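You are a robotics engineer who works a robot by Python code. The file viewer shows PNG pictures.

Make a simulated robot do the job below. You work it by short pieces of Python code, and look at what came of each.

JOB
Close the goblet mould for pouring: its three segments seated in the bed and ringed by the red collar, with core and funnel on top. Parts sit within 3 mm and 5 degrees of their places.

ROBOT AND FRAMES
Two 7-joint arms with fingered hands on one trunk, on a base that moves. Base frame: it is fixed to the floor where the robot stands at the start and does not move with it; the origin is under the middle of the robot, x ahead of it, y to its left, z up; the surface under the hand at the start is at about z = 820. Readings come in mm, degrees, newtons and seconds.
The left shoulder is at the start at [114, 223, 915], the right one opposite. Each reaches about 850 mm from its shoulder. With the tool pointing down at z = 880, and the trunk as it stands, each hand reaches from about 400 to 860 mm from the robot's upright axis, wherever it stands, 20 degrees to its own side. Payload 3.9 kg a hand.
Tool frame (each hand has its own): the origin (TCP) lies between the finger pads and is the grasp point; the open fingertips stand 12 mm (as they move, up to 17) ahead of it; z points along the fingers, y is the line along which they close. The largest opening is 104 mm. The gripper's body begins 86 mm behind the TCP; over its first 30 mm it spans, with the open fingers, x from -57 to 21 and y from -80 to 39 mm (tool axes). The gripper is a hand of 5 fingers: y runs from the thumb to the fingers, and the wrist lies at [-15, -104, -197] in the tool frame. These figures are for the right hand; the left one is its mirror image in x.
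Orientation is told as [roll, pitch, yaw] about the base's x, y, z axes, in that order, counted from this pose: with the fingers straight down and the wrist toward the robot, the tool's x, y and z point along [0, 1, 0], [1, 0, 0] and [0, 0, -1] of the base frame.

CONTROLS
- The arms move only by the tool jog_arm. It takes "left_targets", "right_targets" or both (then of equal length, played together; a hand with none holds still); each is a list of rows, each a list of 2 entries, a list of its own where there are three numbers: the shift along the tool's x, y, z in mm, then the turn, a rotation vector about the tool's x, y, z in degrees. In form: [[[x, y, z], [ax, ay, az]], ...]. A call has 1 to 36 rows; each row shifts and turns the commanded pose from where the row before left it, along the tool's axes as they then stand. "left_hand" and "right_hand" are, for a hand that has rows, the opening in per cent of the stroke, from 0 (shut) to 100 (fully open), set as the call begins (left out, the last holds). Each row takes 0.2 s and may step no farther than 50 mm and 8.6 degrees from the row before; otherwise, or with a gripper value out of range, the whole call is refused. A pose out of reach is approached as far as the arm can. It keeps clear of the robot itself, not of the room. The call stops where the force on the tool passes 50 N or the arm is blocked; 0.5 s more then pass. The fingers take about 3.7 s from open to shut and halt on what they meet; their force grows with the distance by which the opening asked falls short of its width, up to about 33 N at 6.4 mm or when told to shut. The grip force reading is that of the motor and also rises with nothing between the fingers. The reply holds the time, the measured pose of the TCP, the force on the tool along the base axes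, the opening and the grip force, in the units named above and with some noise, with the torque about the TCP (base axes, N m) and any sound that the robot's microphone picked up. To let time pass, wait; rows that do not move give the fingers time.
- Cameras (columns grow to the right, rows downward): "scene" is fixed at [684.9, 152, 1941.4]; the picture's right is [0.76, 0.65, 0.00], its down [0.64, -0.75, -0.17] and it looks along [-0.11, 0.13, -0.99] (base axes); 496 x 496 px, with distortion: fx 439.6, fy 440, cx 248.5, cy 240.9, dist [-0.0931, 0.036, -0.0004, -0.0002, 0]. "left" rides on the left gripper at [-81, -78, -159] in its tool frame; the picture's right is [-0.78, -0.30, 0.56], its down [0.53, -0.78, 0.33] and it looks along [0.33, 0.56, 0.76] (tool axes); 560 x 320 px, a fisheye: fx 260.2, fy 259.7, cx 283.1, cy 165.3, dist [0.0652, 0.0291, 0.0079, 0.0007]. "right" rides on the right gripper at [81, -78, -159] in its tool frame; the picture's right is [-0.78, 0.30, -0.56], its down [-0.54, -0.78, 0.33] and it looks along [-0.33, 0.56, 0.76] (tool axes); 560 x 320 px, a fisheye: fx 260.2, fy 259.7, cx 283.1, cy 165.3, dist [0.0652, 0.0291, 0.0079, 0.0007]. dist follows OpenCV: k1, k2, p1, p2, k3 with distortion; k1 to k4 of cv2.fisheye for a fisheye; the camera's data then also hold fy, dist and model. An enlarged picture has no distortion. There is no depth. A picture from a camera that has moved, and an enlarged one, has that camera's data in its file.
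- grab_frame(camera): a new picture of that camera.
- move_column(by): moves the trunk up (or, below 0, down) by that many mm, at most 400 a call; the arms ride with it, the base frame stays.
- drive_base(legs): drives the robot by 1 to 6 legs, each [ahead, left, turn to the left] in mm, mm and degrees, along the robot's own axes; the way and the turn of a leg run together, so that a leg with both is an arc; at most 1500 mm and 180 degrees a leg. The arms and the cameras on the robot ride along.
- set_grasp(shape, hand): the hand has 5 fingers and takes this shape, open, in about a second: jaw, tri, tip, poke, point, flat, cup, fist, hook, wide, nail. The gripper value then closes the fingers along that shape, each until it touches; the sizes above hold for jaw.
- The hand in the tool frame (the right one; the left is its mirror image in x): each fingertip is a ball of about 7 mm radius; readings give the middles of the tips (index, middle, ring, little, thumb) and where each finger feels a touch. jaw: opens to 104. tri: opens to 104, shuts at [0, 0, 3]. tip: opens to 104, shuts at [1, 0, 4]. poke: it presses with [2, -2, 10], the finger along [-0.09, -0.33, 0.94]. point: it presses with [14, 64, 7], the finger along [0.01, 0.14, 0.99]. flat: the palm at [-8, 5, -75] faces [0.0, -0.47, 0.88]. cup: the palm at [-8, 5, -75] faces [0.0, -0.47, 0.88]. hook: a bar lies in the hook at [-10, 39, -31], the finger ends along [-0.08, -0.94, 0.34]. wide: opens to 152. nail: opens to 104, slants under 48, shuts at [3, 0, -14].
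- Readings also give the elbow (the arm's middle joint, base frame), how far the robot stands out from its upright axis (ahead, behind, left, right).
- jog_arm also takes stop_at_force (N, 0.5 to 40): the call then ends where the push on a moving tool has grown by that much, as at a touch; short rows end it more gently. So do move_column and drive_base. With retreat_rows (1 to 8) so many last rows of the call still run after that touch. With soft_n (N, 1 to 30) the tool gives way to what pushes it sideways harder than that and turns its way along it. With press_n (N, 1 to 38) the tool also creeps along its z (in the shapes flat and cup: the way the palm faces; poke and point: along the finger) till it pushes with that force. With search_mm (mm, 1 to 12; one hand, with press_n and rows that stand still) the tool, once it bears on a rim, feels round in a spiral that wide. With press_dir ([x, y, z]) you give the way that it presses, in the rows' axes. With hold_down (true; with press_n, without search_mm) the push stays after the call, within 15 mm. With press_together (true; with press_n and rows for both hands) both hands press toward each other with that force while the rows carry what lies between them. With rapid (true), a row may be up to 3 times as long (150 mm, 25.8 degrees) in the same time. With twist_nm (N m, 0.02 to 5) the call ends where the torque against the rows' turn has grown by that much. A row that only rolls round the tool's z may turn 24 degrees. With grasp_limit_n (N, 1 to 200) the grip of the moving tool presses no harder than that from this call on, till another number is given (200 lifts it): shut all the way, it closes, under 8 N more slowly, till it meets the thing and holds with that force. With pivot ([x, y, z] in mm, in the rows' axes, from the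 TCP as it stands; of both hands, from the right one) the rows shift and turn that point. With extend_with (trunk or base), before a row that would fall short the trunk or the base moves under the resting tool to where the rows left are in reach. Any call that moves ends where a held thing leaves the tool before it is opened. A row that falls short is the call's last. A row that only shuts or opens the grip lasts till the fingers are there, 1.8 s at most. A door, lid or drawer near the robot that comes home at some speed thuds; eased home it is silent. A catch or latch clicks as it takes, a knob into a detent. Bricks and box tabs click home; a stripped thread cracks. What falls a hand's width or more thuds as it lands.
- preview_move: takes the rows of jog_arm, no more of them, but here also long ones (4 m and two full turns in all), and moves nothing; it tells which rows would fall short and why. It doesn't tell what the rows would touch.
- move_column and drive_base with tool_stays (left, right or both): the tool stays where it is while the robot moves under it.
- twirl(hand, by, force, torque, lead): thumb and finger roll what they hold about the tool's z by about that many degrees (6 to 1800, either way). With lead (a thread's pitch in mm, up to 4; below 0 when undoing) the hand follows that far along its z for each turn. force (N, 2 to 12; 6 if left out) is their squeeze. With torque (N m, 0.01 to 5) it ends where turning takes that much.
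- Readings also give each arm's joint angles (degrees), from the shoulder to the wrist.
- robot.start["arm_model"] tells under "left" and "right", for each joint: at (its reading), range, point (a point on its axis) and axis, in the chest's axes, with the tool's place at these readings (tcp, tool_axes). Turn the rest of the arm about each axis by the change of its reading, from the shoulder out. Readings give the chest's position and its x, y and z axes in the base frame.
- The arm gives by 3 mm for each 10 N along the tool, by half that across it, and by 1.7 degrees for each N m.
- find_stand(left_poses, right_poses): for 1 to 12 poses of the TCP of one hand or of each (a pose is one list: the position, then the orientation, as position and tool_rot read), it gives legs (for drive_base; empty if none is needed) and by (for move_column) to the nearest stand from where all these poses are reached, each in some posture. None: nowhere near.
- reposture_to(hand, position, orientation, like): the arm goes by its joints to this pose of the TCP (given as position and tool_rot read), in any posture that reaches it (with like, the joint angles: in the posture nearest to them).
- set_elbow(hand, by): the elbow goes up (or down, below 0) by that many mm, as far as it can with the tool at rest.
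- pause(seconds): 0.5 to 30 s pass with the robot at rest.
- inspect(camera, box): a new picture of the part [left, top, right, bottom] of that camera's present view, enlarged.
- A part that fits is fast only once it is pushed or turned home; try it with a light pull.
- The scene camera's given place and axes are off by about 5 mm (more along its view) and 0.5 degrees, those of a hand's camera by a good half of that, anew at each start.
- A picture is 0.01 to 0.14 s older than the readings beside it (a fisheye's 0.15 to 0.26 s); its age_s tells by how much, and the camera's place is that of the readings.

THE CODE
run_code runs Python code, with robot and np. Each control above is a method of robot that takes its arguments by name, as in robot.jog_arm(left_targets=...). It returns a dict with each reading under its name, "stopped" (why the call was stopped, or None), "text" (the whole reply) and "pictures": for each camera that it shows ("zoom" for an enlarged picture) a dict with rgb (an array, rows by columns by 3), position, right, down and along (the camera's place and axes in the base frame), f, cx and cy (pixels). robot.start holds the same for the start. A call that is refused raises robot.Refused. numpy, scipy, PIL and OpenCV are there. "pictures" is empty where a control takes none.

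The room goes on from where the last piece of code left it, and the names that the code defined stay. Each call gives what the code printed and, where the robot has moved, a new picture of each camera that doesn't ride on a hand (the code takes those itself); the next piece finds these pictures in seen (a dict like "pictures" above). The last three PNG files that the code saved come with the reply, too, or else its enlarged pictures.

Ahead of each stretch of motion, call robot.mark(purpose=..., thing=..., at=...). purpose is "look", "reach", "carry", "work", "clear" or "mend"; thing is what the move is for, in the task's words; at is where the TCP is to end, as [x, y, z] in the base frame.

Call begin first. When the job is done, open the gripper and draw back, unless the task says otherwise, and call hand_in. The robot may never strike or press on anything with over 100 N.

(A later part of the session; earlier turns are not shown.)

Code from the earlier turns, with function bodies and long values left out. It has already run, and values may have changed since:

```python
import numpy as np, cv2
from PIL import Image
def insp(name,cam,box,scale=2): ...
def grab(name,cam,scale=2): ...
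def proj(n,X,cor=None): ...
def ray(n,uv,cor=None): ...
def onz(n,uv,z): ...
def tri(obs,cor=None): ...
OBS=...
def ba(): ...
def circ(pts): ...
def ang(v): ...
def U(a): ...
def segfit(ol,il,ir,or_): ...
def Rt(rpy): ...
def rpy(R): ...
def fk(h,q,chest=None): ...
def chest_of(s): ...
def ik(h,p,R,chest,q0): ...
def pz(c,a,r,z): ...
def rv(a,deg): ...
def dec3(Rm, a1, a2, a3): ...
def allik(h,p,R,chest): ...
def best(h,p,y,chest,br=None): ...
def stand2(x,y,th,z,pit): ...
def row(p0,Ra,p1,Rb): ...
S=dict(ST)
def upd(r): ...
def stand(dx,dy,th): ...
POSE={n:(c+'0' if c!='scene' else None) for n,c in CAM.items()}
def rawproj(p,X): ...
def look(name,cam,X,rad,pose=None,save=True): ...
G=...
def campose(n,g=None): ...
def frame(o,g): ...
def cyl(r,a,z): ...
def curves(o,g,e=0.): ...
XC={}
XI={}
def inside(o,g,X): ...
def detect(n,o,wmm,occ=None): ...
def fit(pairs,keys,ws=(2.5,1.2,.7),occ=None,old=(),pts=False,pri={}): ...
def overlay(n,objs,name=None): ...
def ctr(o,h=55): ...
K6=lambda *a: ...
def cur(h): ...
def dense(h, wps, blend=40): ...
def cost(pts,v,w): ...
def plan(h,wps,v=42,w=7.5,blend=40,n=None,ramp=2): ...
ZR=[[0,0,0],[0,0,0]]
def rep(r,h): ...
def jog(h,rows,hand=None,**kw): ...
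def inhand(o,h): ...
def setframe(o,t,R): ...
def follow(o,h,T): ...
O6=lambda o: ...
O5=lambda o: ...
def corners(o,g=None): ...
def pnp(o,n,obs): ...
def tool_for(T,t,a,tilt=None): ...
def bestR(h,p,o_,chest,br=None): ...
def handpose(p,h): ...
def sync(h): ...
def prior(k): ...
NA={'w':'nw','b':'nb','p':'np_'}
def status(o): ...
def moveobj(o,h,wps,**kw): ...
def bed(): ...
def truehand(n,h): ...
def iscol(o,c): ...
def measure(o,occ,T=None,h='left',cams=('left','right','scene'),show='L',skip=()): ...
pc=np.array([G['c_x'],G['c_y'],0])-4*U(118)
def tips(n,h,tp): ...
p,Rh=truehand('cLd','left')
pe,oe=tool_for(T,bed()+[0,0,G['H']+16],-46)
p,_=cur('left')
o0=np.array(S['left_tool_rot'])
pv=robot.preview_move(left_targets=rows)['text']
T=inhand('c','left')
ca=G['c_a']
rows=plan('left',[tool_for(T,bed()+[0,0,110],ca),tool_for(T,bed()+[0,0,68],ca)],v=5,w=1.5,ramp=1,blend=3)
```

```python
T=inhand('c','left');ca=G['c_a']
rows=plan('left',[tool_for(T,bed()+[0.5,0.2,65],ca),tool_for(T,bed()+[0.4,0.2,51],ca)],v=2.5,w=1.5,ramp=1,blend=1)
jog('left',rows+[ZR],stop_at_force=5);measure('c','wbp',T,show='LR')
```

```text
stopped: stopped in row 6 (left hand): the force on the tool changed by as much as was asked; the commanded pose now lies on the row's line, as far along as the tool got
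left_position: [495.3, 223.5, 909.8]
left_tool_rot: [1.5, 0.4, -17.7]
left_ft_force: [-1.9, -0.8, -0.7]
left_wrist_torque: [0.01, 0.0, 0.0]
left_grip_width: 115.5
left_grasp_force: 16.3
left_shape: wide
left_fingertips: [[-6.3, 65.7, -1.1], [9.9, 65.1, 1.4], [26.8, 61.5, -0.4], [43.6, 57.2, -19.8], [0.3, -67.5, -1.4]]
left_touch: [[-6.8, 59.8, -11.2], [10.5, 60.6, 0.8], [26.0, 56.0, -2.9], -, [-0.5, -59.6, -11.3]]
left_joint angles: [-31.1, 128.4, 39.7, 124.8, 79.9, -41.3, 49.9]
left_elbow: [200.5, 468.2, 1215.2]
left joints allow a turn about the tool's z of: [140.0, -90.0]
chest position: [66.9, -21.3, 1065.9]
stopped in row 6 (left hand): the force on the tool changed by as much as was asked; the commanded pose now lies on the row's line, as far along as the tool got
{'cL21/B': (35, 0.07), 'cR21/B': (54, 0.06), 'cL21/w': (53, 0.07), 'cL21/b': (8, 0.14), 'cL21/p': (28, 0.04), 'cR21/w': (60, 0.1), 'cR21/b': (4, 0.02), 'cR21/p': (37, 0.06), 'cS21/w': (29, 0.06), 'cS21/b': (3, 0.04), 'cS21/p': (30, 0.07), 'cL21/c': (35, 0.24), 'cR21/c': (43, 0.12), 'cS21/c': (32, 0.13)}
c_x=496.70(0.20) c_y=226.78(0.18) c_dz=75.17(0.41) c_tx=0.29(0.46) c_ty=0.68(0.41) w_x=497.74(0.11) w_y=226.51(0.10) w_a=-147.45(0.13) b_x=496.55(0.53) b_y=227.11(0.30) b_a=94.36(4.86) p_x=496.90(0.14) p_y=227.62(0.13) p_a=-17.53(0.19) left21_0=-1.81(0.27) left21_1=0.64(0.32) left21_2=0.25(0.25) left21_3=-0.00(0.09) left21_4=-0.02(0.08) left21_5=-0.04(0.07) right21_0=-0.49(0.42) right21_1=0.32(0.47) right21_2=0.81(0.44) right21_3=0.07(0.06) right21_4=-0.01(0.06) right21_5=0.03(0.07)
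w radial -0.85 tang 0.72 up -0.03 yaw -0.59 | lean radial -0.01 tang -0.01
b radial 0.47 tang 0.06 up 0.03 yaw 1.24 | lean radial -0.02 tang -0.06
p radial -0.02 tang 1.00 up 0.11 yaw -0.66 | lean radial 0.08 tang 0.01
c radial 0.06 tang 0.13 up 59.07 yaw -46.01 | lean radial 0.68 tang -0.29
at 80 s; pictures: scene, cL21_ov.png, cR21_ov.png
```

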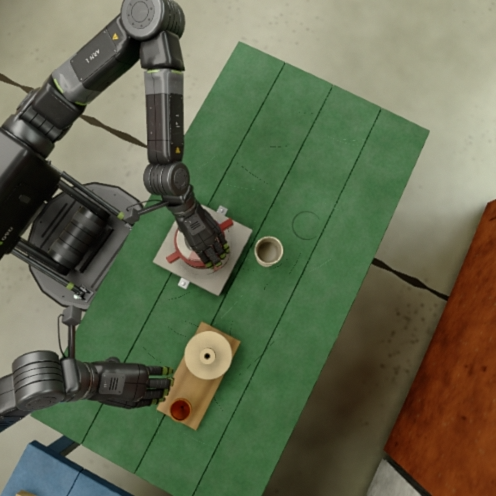

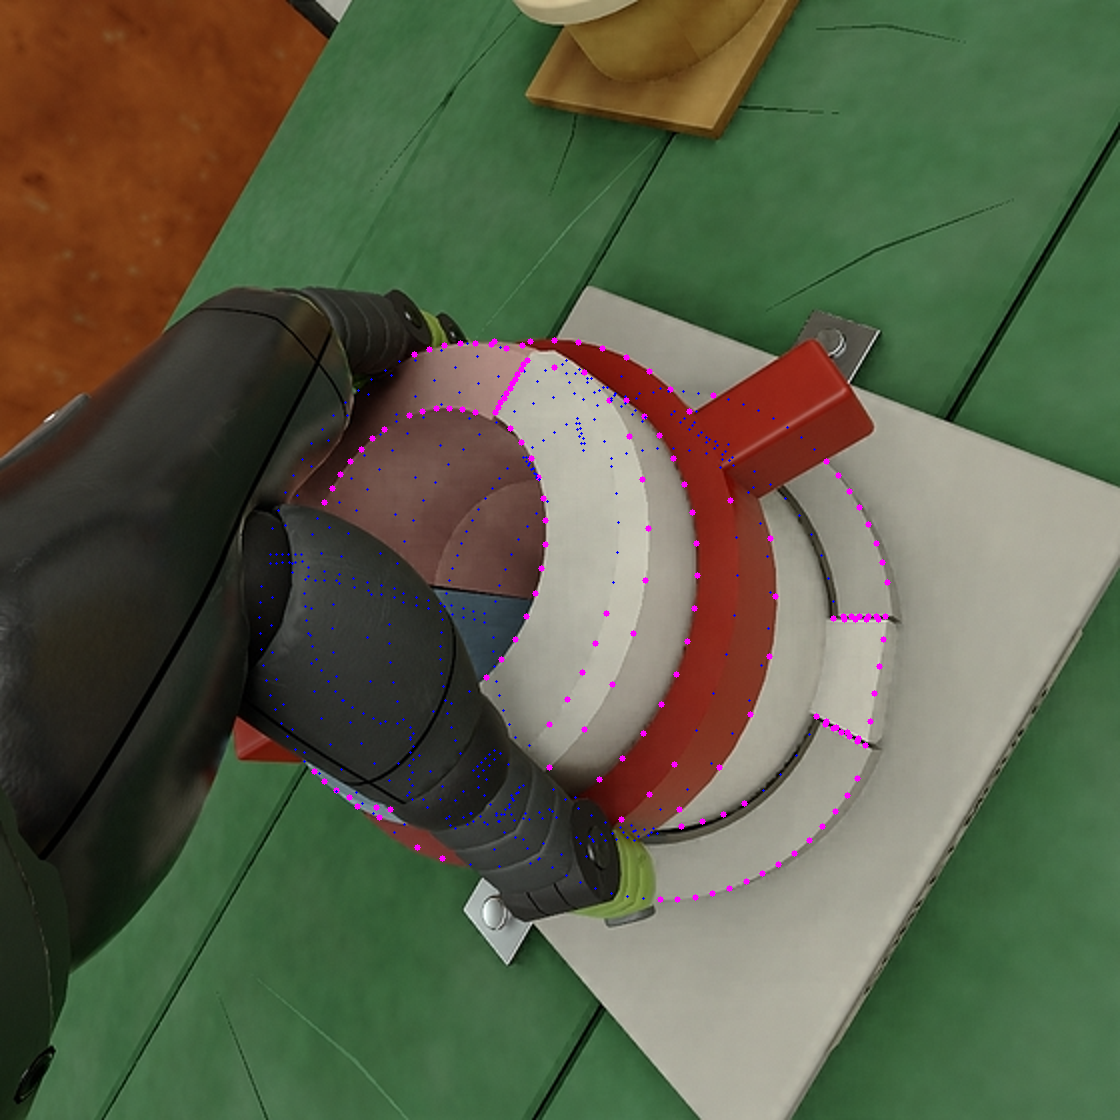

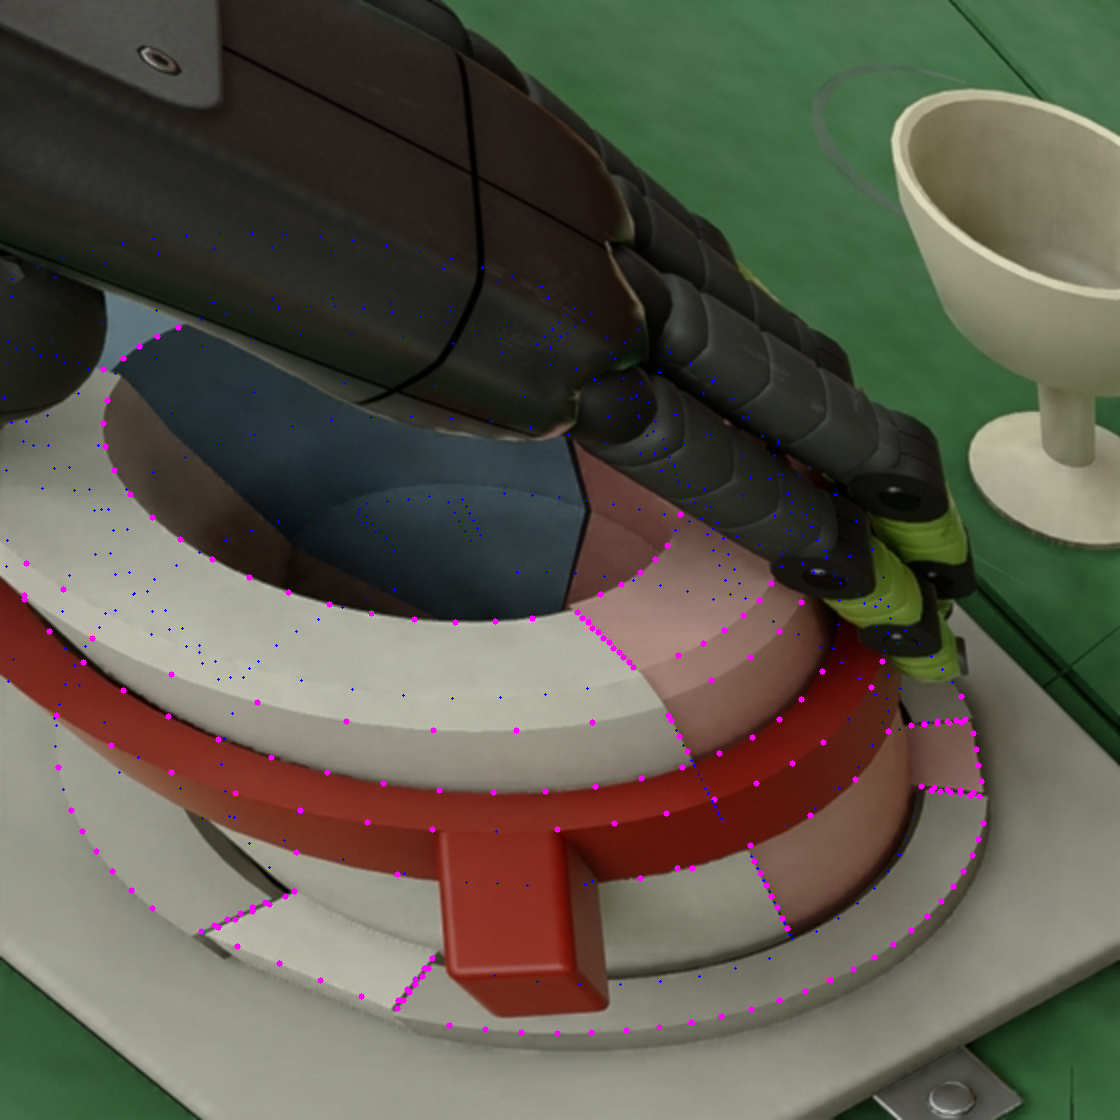

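```python
robot.mark(purpose='clear',thing='red collar',at=[495,224,990])
jog('left',[ZR]*4,hand=90)
G['c_dz']=bed()[2]+G['hs']+1-G['zt'];G['c_tx']=G['c_ty']=0
measure('c','wbp',show='LR')
```

```text
stopped: None
left_position: [496.0, 224.8, 910.3]
left_tool_rot: [1.6, 0.3, -17.8]
left_ft_force: [-3.3, 1.4, 1.8]
left_mean force: [-1.97, 0.04, 0.76]
left_wrist_torque: [-0.02, 0.0, 0.0]
left_grip_width: 140.7
left_grasp_force: 0.0
left_shape: wide
left_fingertips: [[-5.4, 75.4, -7.4], [10.7, 75.7, -6.1], [28.1, 75.9, -10.4], [44.3, 71.2, -30.9], [1.4, -79.1, -12.0]]
left_touch: [-, -, -, -, [2.9, -46.7, -34.2]]
left_joint angles: [-31.1, 128.3, 39.6, 124.8, 79.9, -41.3, 49.9]
left_elbow: [200.5, 468.2, 1215.2]
left joints allow a turn about the tool's z of: [140.0, -90.0]
chest position: [66.4, -21.0, 1065.5]
{'cL22/B': (37, 0.05), 'cR22/B': (50, 0.04), 'cL22/w': (57, 0.05), 'cL22/p': (29, 0.03), 'cR22/w': (58, 0.05), 'cR22/b': (4, 0.03), 'cR22/p': (46, 0.04), 'cS22/w': (26, 0.04), 'cS22/b': (5, 0.05), 'cS22/p': (23, 0.07), 'cL22/c': (31, 0.16), 'cR22/c': (40, 0.11), 'cS22/c': (22, 0.12)}
c_x=496.79(0.22) c_y=226.42(0.20) c_dz=69.34(0.42) c_tx=-1.29(0.45) c_ty=0.58(0.45) w_x=498.22(0.10) w_y=226.05(0.10) w_a=-148.11(0.12) b_x=496.54(0.53) b_y=227.14(0.24) b_a=94.88(0.54) p_x=497.31(0.16) p_y=227.12(0.13) p_a=-16.96(0.21) left22_0=-0.33(0.26) left22_1=0.20(0.32) left22_2=-1.09(0.26) left22_3=0.02(0.09) left22_4=-0.03(0.08) left22_5=-0.08(0.07) right22_0=-0.55(0.41) right22_1=0.26(0.48) right22_2=0.14(0.45) right22_3=0.08(0.06) right22_4=-0.04(0.06) right22_5=0.02(0.07)
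w radial -1.00 tang 1.37 up -0.03 yaw -1.24 | lean radial -0.01 tang -0.01
b radial 0.49 tang 0.07 up 0.03 yaw 1.76 | lean radial -0.02 tang -0.06
p radial 0.51 tang 0.65 up 0.11 yaw -0.09 | lean radial 0.08 tang 0.01
c radial 0.16 tang -0.23 up 53.24 yaw -46.01 | lean radial 0.58 tang 1.29
at 82 s; pictures: scene, cL22_ov.png, cR22_ov.png
```

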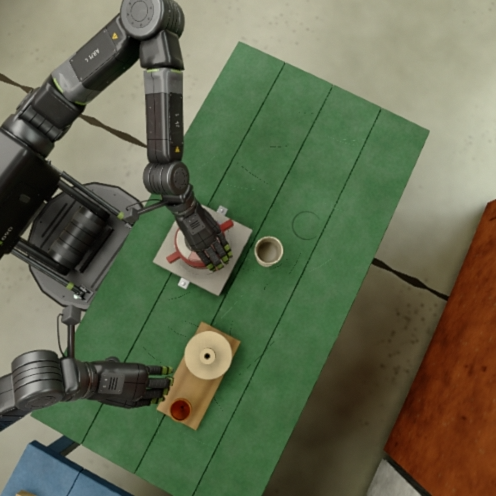

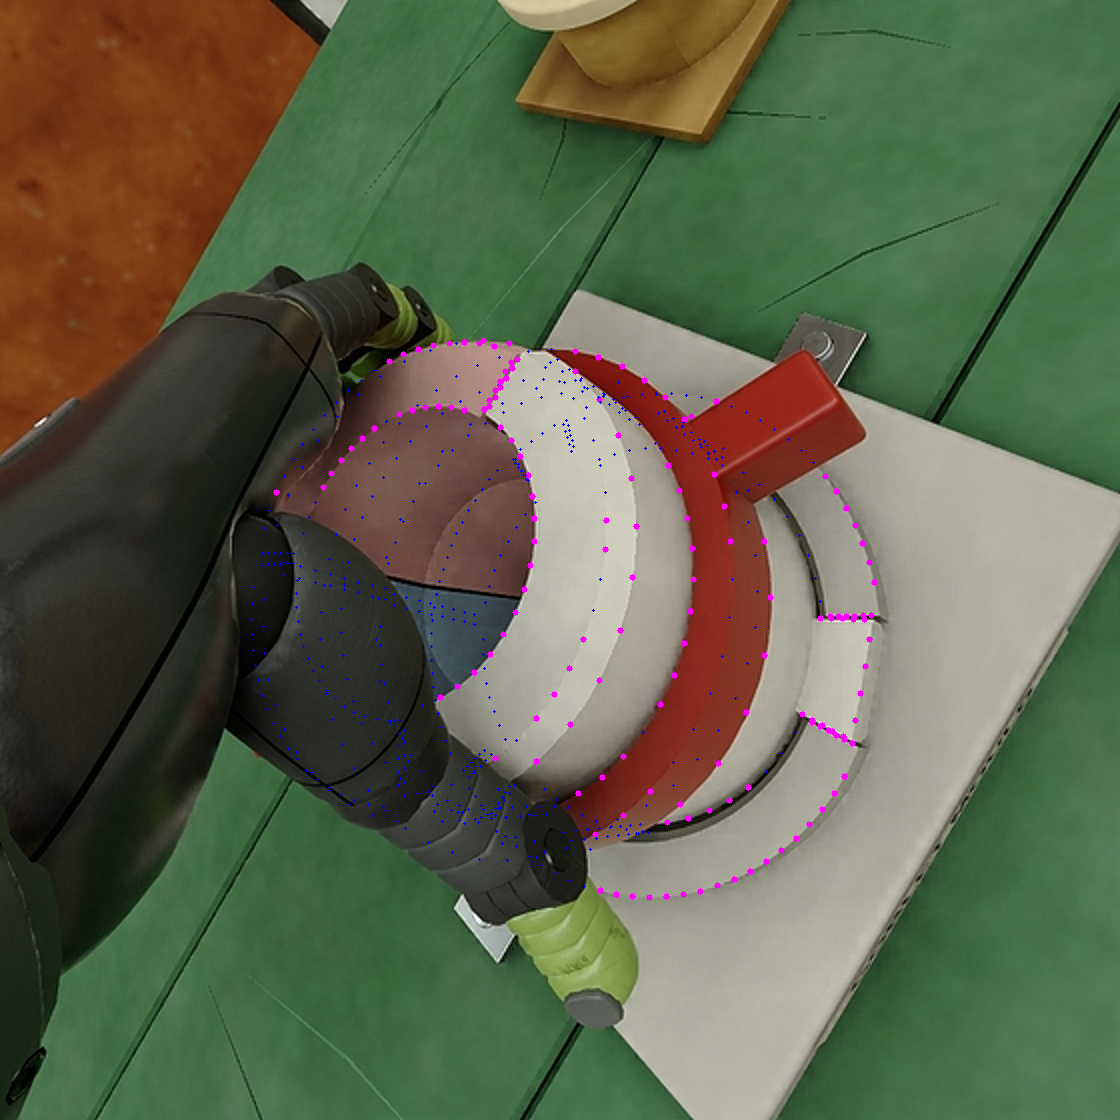

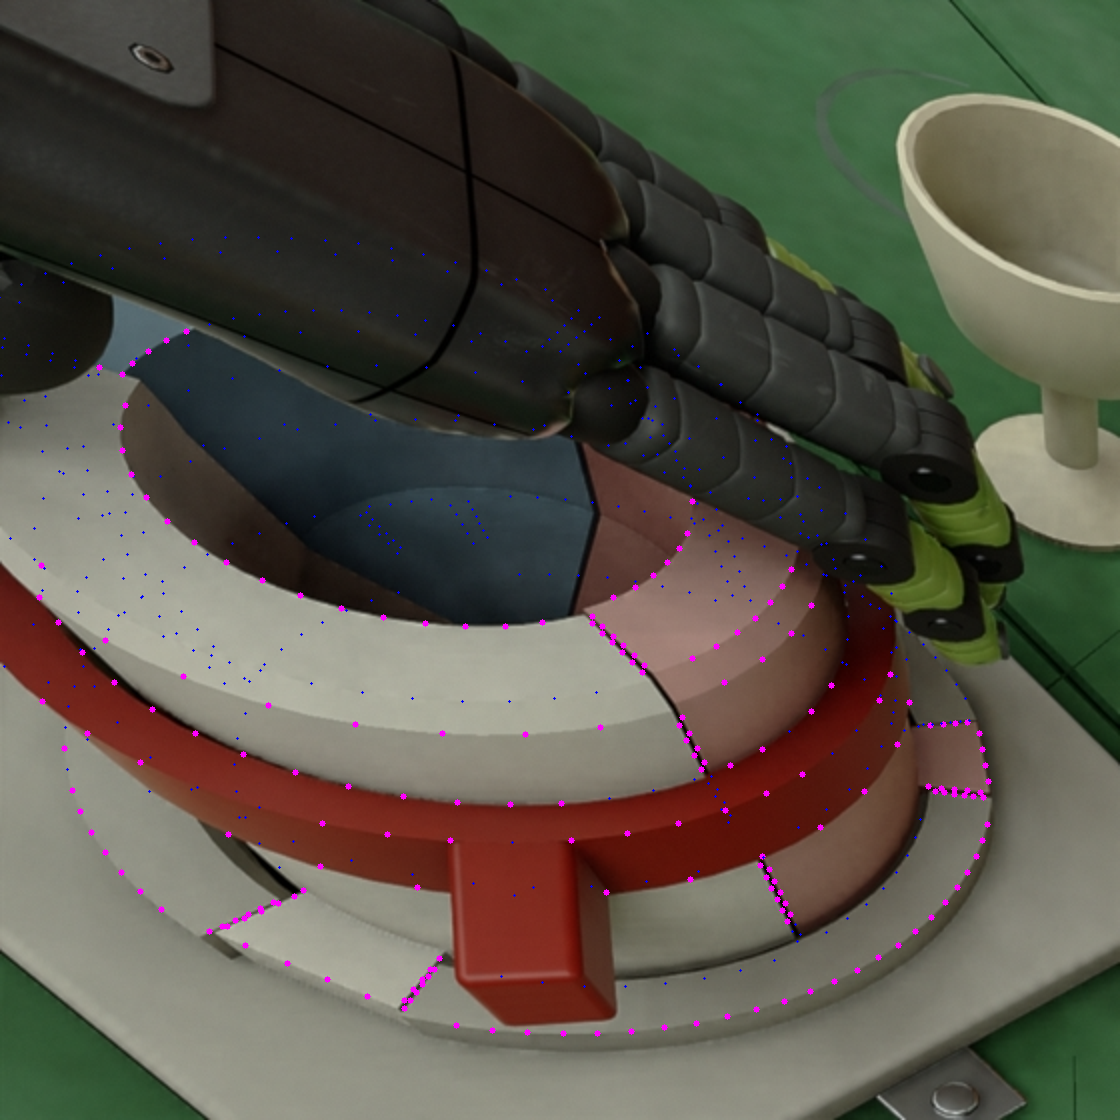

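```python
kn=tri(OBS['knob']);print(kn)
look('kR','right',kn-[0,0,30],75,'right22');look('fR','right',[715,-97,875],50,'right22')
look('fL','left',[715,-97,875],60,'left22',False)
overlay('bL14','B','tmp');Image.open('tmp.png').crop((0,150,300,450)).resize((900,900),Image.BICUBIC).save('tmp.png')
```

```text
[684.84  34.71 910.49]
fL out of view
at 82 s; pictures: kR.png, fR.png, tmp.png
```

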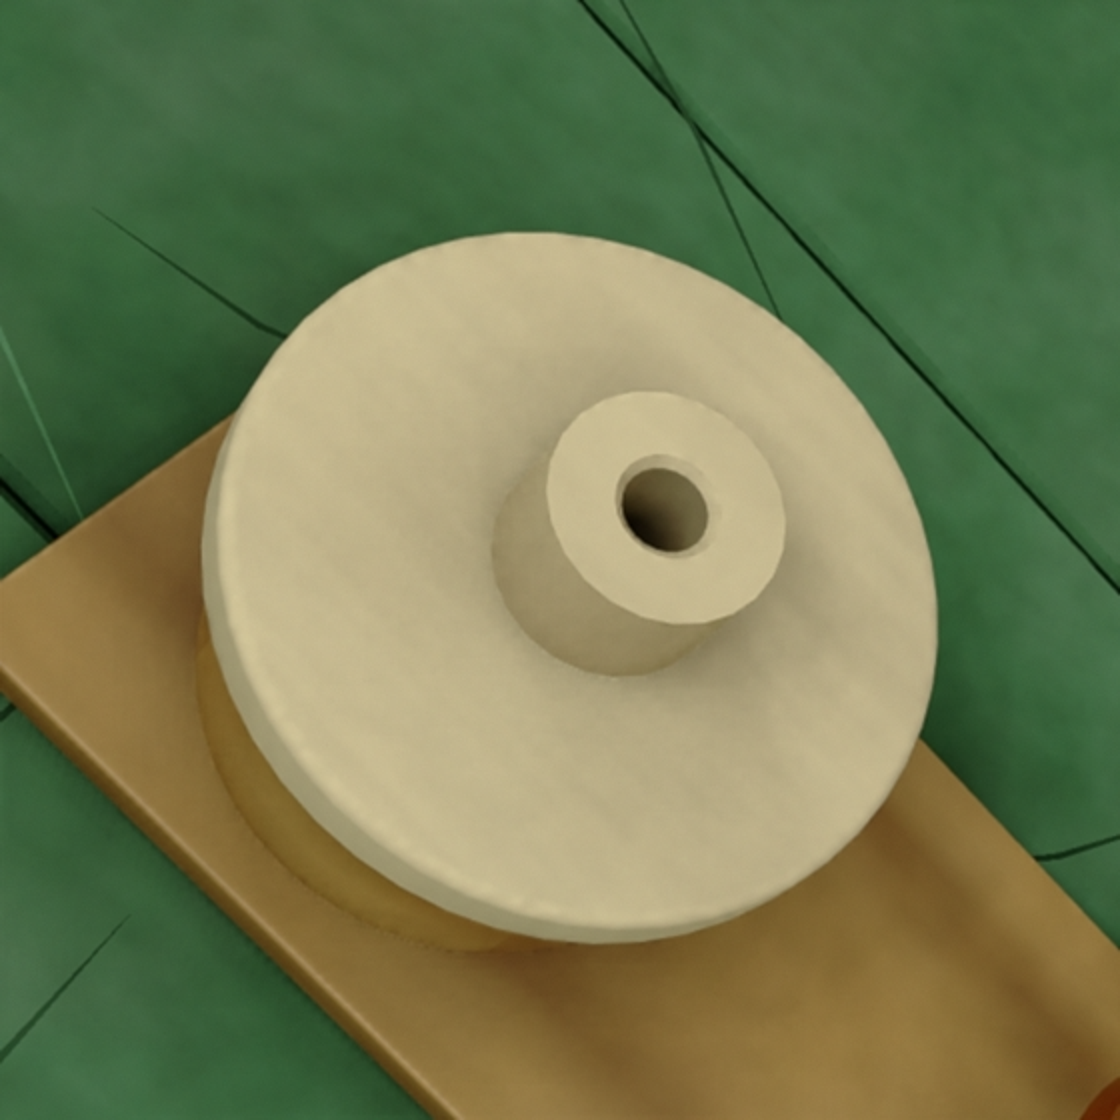

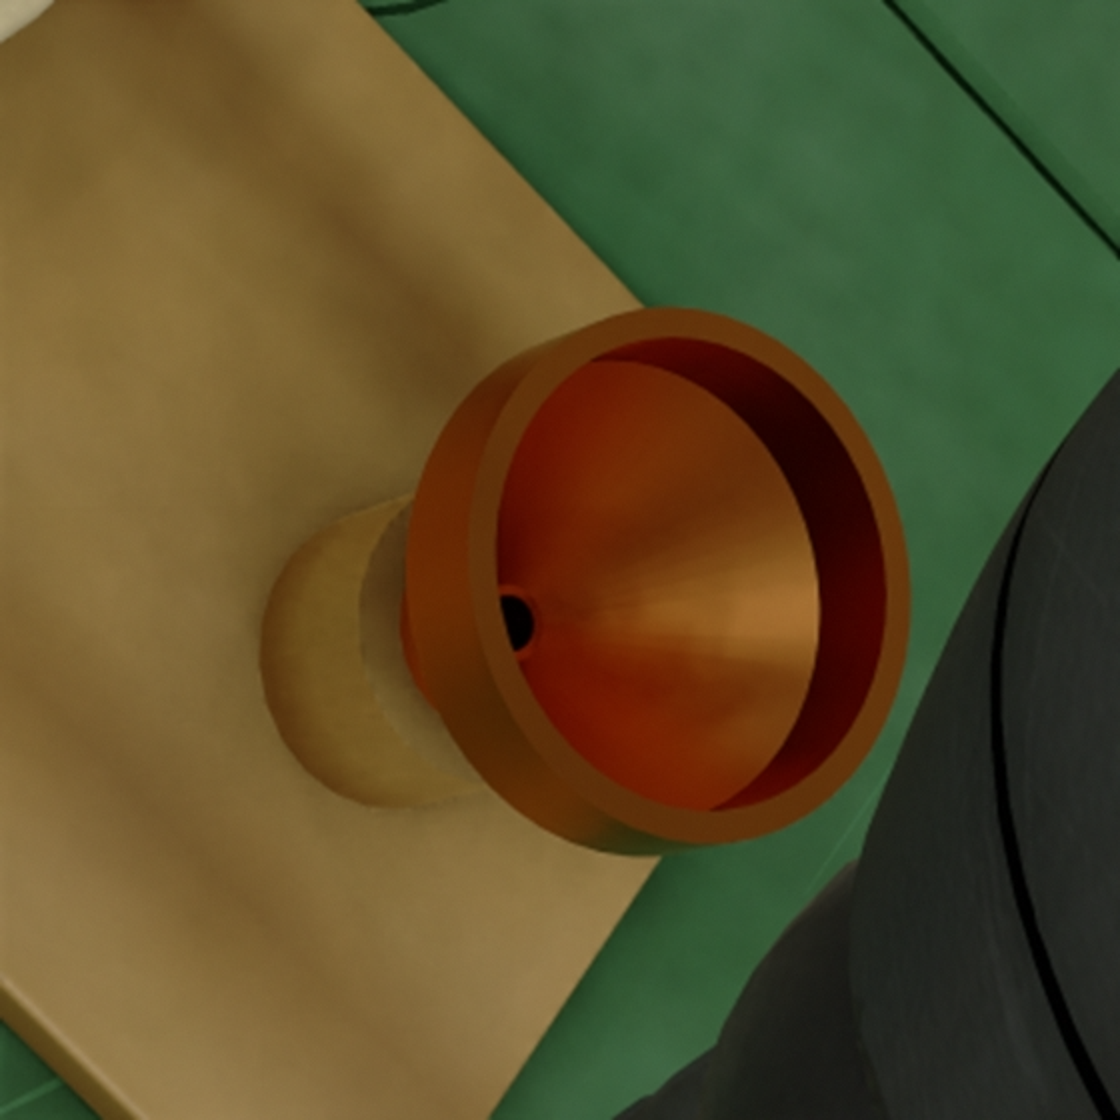

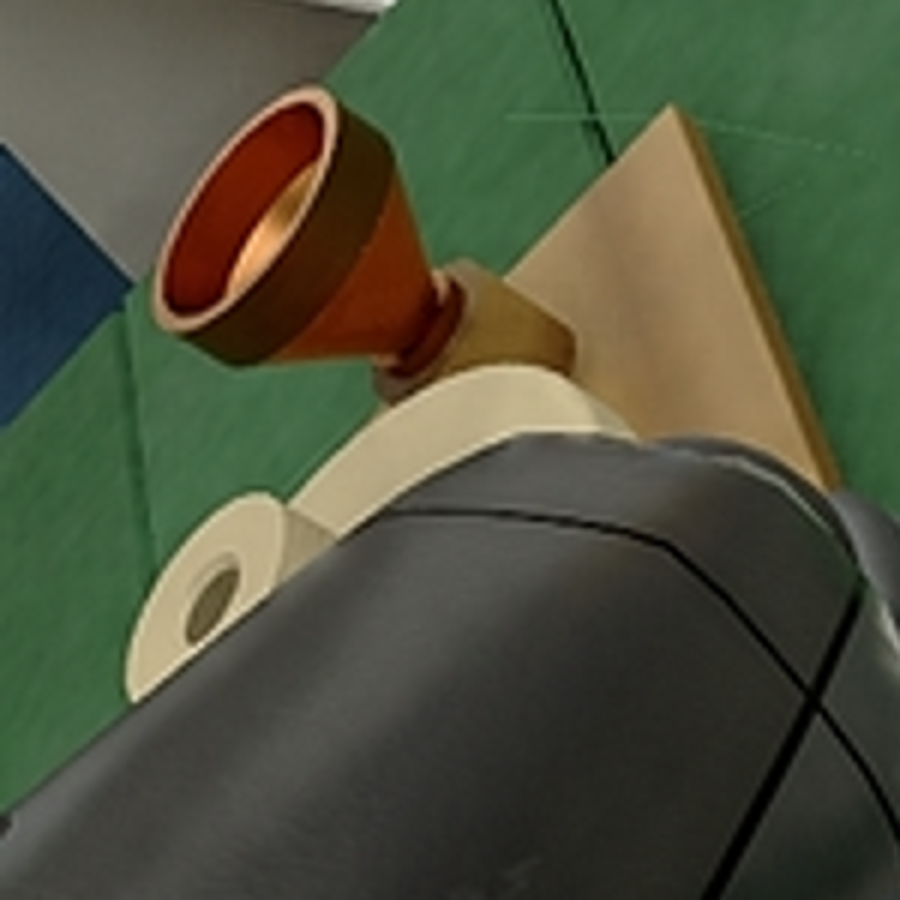

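```python
POSE['funL']='left0'
def zof(n,uv,c,r,zs):
    e=[abs(np.linalg.norm(onz(n,uv,z)[:2]-c[:2])-r) for z in zs];return zs[int(np.argmin(e))]
ft=tri(dict(funS=(491,522),fR=(690,574)));print('funnel top',ft)
print('band bottom',zof('fR',(406,575),ft,25.5,np.arange(870,910,.2)),'socket top',zof('fR',(359,620),ft,16,np.arange(840,880,.2)),'socket foot',zof('fR',(259,655),ft,16,np.arange(815,850,.2)))
print('knob foot',zof('kR',(520,630),kn,17.9,np.arange(870,905,.2)),'flange top',zof('kR',(850,390),kn,55.4,np.arange(870,905,.2)),'flange bottom',zof('kR',(310,818),kn,55.4,np.arange(860,905,.2)),zof('coreL',(370,507),kn,55.4,np.arange(860,905,.2)))
G.update(k_x=kn[0],k_y=kn[1],k_dz=876.5-G['zt'],k_tx=0.,k_ty=0.,k_a=0.,k_H=34.,k_r=17.9,k_rf=55.5,k_hf=7.5,k_rh=6.3,k_dh=2.,
         f_x=ft[0],f_y=ft[1],f_dz=ft[2]-G['zt'],f_tx=0.,f_ty=0.,f_a=0.,f_ro=25.5,f_ri=22.6,f_hb=14.,f_rs=2.7,f_hs=44.)
XC['k']=lambda g,L:[cyl(g['k_r'],L(-15,375,36),g['k_H']),cyl(g['k_rh'],L(-15,375,12),g['k_H']-g['k_dh']),cyl(g['k_rf'],L(-15,375,60),g['k_hf']),cyl(g['k_rf'],L(-15,375,60),0)]
XI['k']=lambda g,r,z:((z>0)&(z<g['k_hf'])&(r<g['k_rf']))|((z>0)&(z<g['k_H'])&(r<g['k_r'])&(r>7.6))|((z<0)&(z>-45)&(r<28))
XC['f']=lambda g,L:[cyl(g['f_ro'],L(-15,375,36),0),cyl(g['f_ri'],L(-15,375,36),0),cyl(g['f_ro'],L(-15,375,36),-g['f_hb']),cyl(g['f_ri']-.01,L(-15,375,36),-g['f_hb']),cyl(g['f_rs'],L(-15,375,10),-g['f_hs'])]
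XI['f']=lambda g,r,z:(z<0)&(z>-g['f_hs'])&(r<np.interp(z,[-44,-g['f_hb']],[8,g['f_ro']]))&(r>np.interp(z,[-g['f_hs'],-g['f_hb']],[4.5,g['f_ri']]))
_isc2=iscol
def iscol(o,c):
    if o=='f': return c[...,0]>1.35*c[...,1]
    if o=='k': return (c[...,0]>80)&(c[...,0]>.95*c[...,1])&(c[...,0]<1.2*c[...,1])&(c[...,2]>.58*c[...,1])&(c[...,2]<.9*c[...,1])
    return _isc2(o,c)
fit([(n,'k') for n in ('kR','coreS','coreL','coreR')],'k_x k_y k_dz k_H k_r k_rf k_hf k_rh k_dh'.split()+K6('right22'),ws=(2.5,1.5,.8),old=[('cR22','B')])
fit([(n,'f') for n in ('fR','funS','funL')],'f_x f_y f_dz f_ro f_ri f_hb f_rs f_hs'.split(),ws=(1.5,1.2,.8))
overlay('kR','k');overlay('fR','f');overlay('funS','f')
```

```text
funnel top [ 717.27 -101.81  888.01]
band bottom 876.4000000000015 socket top 849.4000000000021 socket foot 827.2000000000028
knob foot 886.0000000000036 flange top 885.8000000000036 flange bottom 874.6000000000033 876.0000000000036
{'kR/k': (133, 0.04), 'coreS/k': (129, 0.09), 'coreL/k': (128, 0.11), 'coreR/k': (126, 0.06), 'cR22/B': (50, 0.02)}
k_x=684.91(0.05) k_y=34.83(0.04) k_dz=53.54(0.13) k_H=34.19(0.15) k_r=17.87(0.04) k_rf=55.73(0.04) k_hf=9.03(0.14) k_rh=6.43(0.07) k_dh=1.53(0.18) right22_0=-0.71(0.38) right22_1=-0.17(0.55) right22_2=-0.23(0.34) right22_3=0.04(0.07) right22_4=0.00(0.06) right22_5=-0.03(0.04)
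{'fR/f': (96, 0.03), 'funS/f': (118, 0.05), 'funL/f': (20, 0.09)}
f_x=716.81(0.06) f_y=-101.27(0.05) f_dz=67.65(0.12) f_ro=25.95(0.05) f_ri=22.86(0.05) f_hb=11.92(0.18) f_rs=3.14(0.19) f_hs=40.81(0.71)
at 82 s; pictures: kR_ov.png, fR_ov.png, funS_ov.png
```

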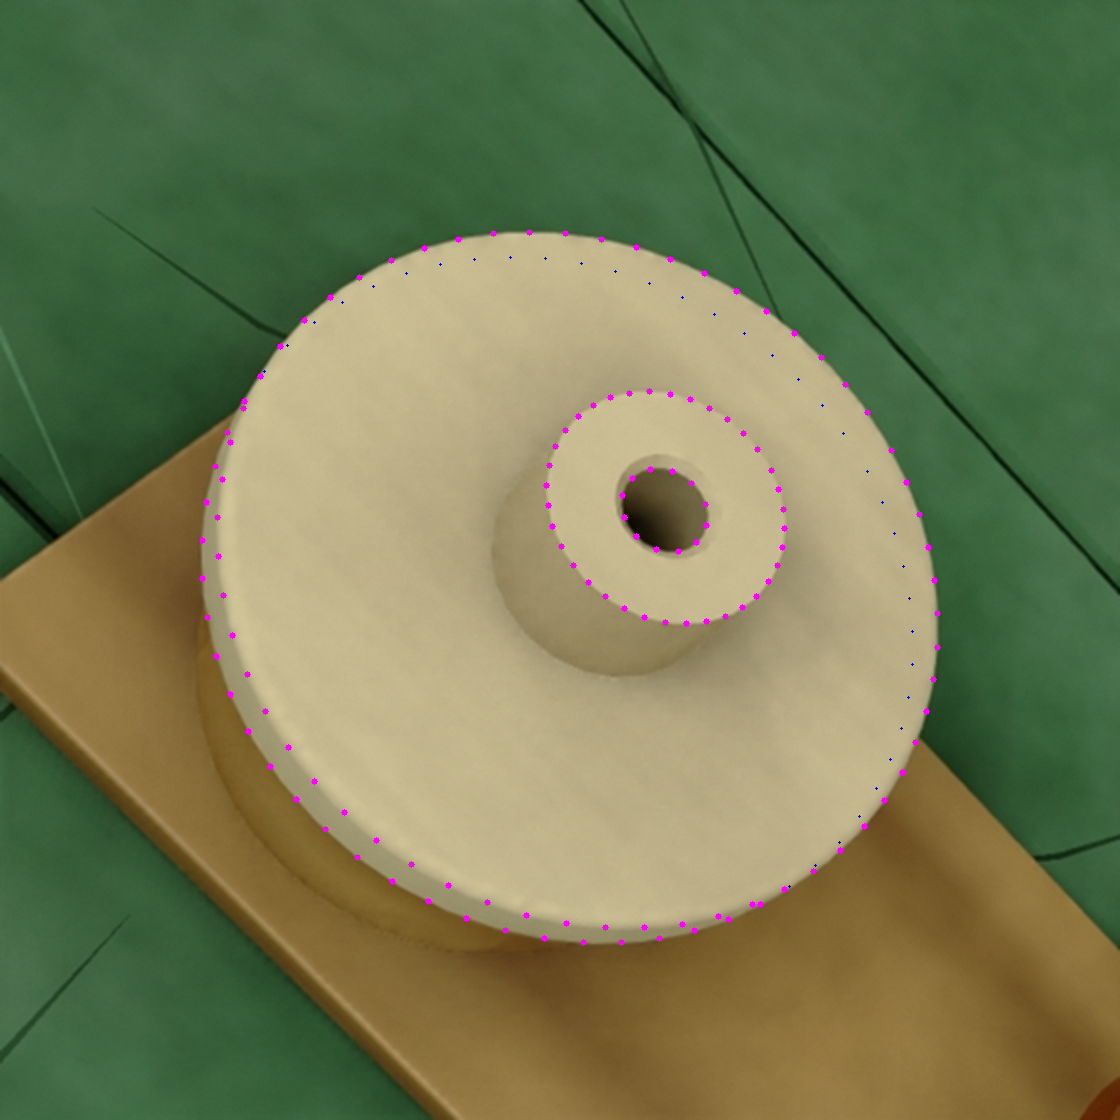

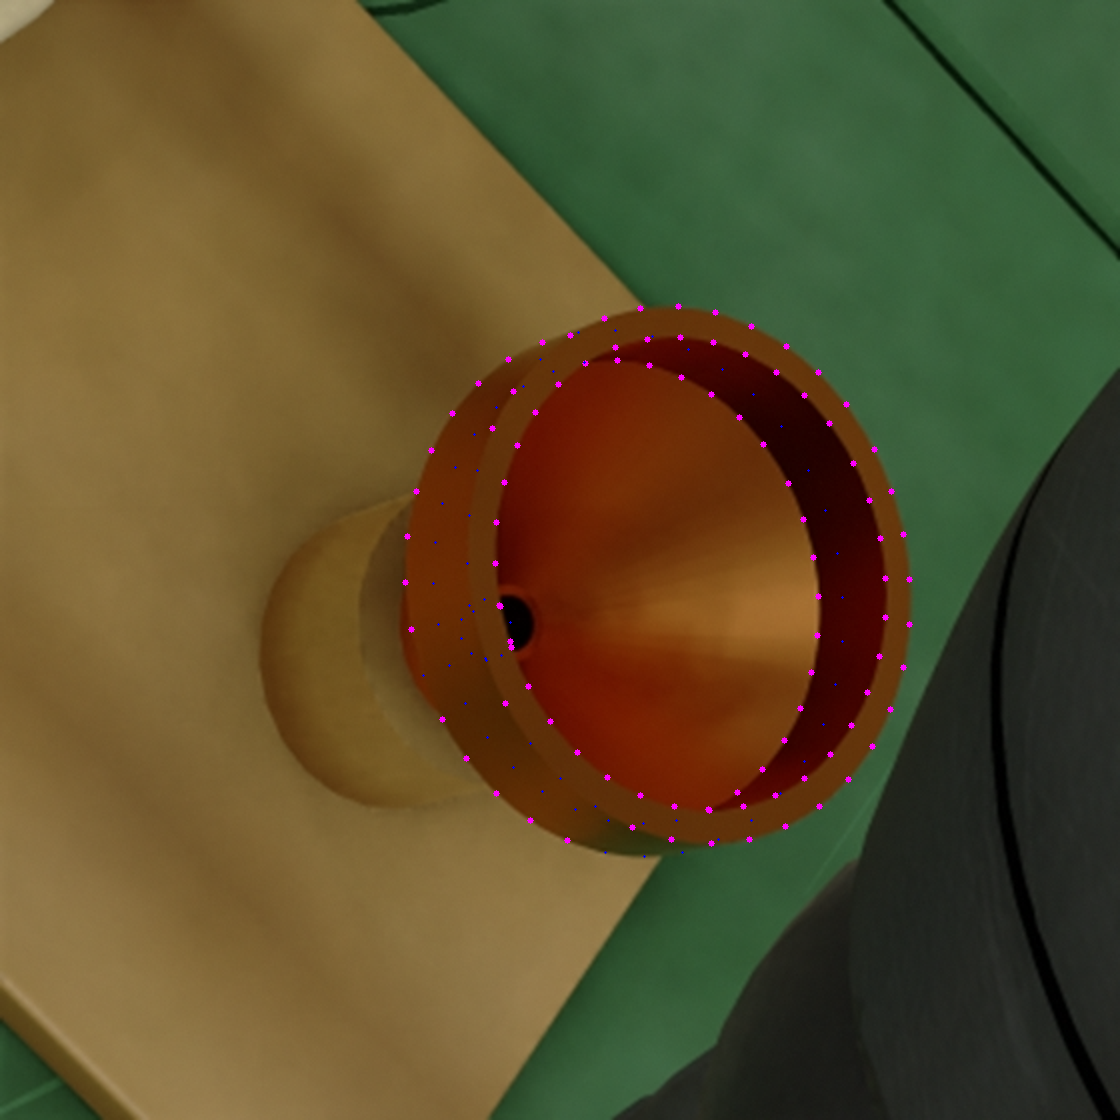

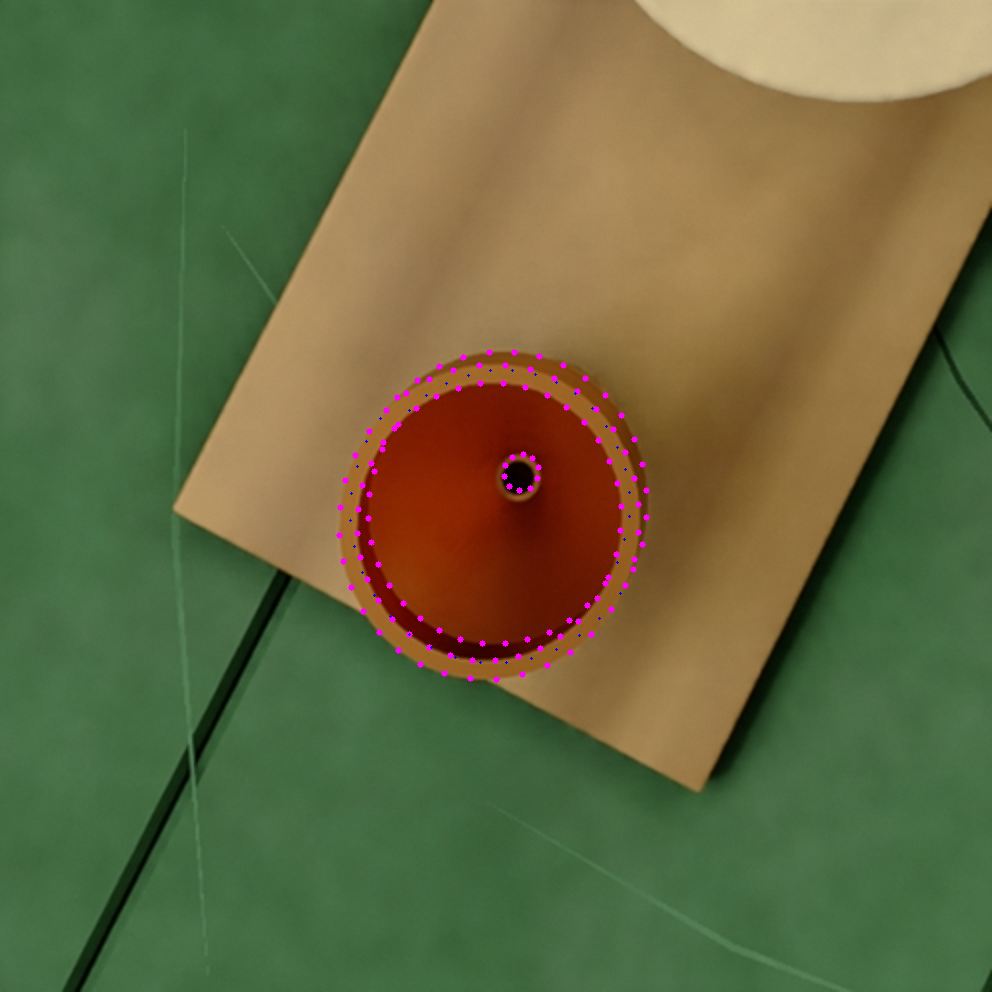

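```python
pk=np.array([G['k_x'],G['k_y'],903.]);ok_=[0,0,20]
p,_=cur('left');o0=np.array(S['left_tool_rot'])
wl=[(np.r_[(p-5*U(-18))[:2],1000],o0),([405,450,985],[0,0,-60])]
wr=[(pk+[0,0,70],ok_),(pk,ok_)]
rl=plan('left',wl,v=28,blend=40,ramp=3);rr=plan('right',wr,blend=40,n=len(rl),ramp=3)
pv=robot.preview_move(left_targets=rl,right_targets=rr)['text'];print(len(rl),pv)
for y in (20,35,50):
    print(y,robot.preview_move(right_targets=plan('right',wr+[(pk+[0,0,130],ok_),(np.r_[bed()[:2]+[30,-60],1060],[0,0,y])],blend=10))['text'].split('\n')[0],[round(best('right',np.r_[bed()[:2],z],y,chest_of(S),'lo')[7]) for z in (972,1020,1060)])
if pv.startswith('every'):
    robot.mark(purpose='reach',thing='core',at=list(map(float,pk)))
    upd(robot.set_grasp(shape='tri',hand='right'))
    r=upd(robot.jog_arm(left_targets=rl,right_targets=rr,right_hand=58));print(r['text'])
    look('kRe','right',ctr('k',25),80,'righte',False)
    fit([('kRe','k')],K6('righte'),ws=(4,2,1))
    p,Rh=truehand('kRe','right');print(pk,p,rpy(Rh),Rh.T@(pk-p))
    tips('kRe','right',S['right_fingertips'])
    measure('c','wbp',cams=('left','scene'),show='LS')
```

```text
15 every row is in reach
left fingertips at the last pose, as now bent (base frame): [[437.0, 381.0, 993.0], [453.0, 388.0, 991.0], [467.0, 397.0, 995.0], [479.0, 408.0, 1016.0], [366.0, 518.0, 998.0]]
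right fingertips at the last pose, as now bent (base frame): [[738.0, 60.0, 901.0], [745.0, 44.0, 900.0], [751.0, 28.0, 904.0], [754.0, 13.0, 923.0], [630.0, 15.0, 902.0]]
20 every row is in reach [12, 12, 11]
35 every row is in reach [16, 16, 15]
50 every row is in reach [19, 19, 18]
clock: 87.1
left_position: [406.7, 450.4, 985.4]
left_tool_rot: [0.0, 0.3, -60.1]
left_ft_force: [-0.3, 0.4, 1.0]
left_wrist_torque: [0.02, 0.03, 0.0]
left_grip_width: 136.9
left_grasp_force: 0.0
left_shape: wide
left_fingertips: [[-5.4, 75.4, -7.4], [10.7, 75.7, -6.1], [27.8, 76.0, -10.8], [44.3, 71.2, -30.9], [0.2, -75.8, -7.8]]
left_joint angles: [-16.8, 95.4, 43.5, 93.3, 126.9, -86.7, -55.0]
left_elbow: [77.9, 531.1, 1091.9]
right_position: [685.6, 35.8, 905.3]
right_tool_rot: [0.4, -0.1, 20.1]
right_ft_force: [0.2, -0.5, 0.5]
right_wrist_torque: [0.01, -0.01, 0.0]
right_grip_width: 60.0
right_grasp_force: 0.1
right_shape: tri
right_fingertips: [[8.5, 37.1, 3.4], [-9.1, 37.6, 4.0], [-24.5, -6.9, -55.2], [-37.0, -7.6, -62.5], [-0.2, -38.2, 2.6]]
right_joint angles: [104.3, 18.2, -90.3, 78.3, -113.4, 67.1, -128.3]
right_elbow: [449.3, -289.0, 1089.7]
left joints allow a turn about the tool's z of: [120.0, -230.0]
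right joints allow a turn about the tool's z of: [90.0, -30.0]
trunk travel left (down, up): [-183.0, 208.0]
robot x, y, heading: [49.4, -24.9, 6.1]
stands out: [709.0, 421.0, 611.0, 370.0]
chest position: [67.3, -18.3, 1064.5]
chest axes: [[0.982, 0.1063, -0.1563], [-0.1079, 0.9942, -0.0019], [0.1552, 0.0188, 0.9877]]
{'kRe/k': (101, 0.05)}
righte_0=-0.52(0.36) righte_1=-1.49(0.37) righte_2=0.66(0.24) righte_3=0.06(0.10) righte_4=-0.02(0.10) righte_5=0.01(0.11)
[684.91  34.83 903.  ] [685.43  36.04 905.72] [ 0.52 -0.17 20.15] [-0.98 -0.92  2.7 ]
{'cL23/B': (59, 0.07), 'cL23/w': (69, 0.05), 'cL23/b': (85, 0.03), 'cL23/p': (49, 0.04), 'cS23/w': (63, 0.07), 'cS23/b': (64, 0.02), 'cS23/p': (84, 0.03), 'cL23/c': (59, 0.05), 'cS23/c': (54, 0.11)}
c_x=496.90(0.16) c_y=226.94(0.15) c_dz=70.55(0.23) c_tx=0.08(0.26) c_ty=0.03(0.26) w_x=498.18(0.07) w_y=225.95(0.09) w_a=-147.98(0.14) b_x=496.81(0.12) b_y=227.27(0.06) b_a=93.26(0.14) p_x=497.27(0.06) p_y=227.01(0.09) p_a=-16.93(0.13) left23_0=-0.46(0.48) left23_1=1.18(0.45) left23_2=-0.09(0.26) left23_3=0.06(0.07) left23_4=0.04(0.06) left23_5=-0.05(0.06)
w radial -0.91 tang 1.43 up -0.03 yaw -1.12 | lean radial -0.01 tang -0.01
b radial 0.61 tang -0.21 up 0.03 yaw 0.15 | lean radial -0.02 tang -0.06
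p radial 0.50 tang 0.53 up 0.11 yaw -0.05 | lean radial 0.08 tang 0.01
c radial 0.26 tang 0.29 up 54.45 yaw -46.01 | lean radial 0.03 tang -0.08
at 87 s; pictures: scene, kRe_tips.png, cL23_ov.png, cS23_ov.png
```

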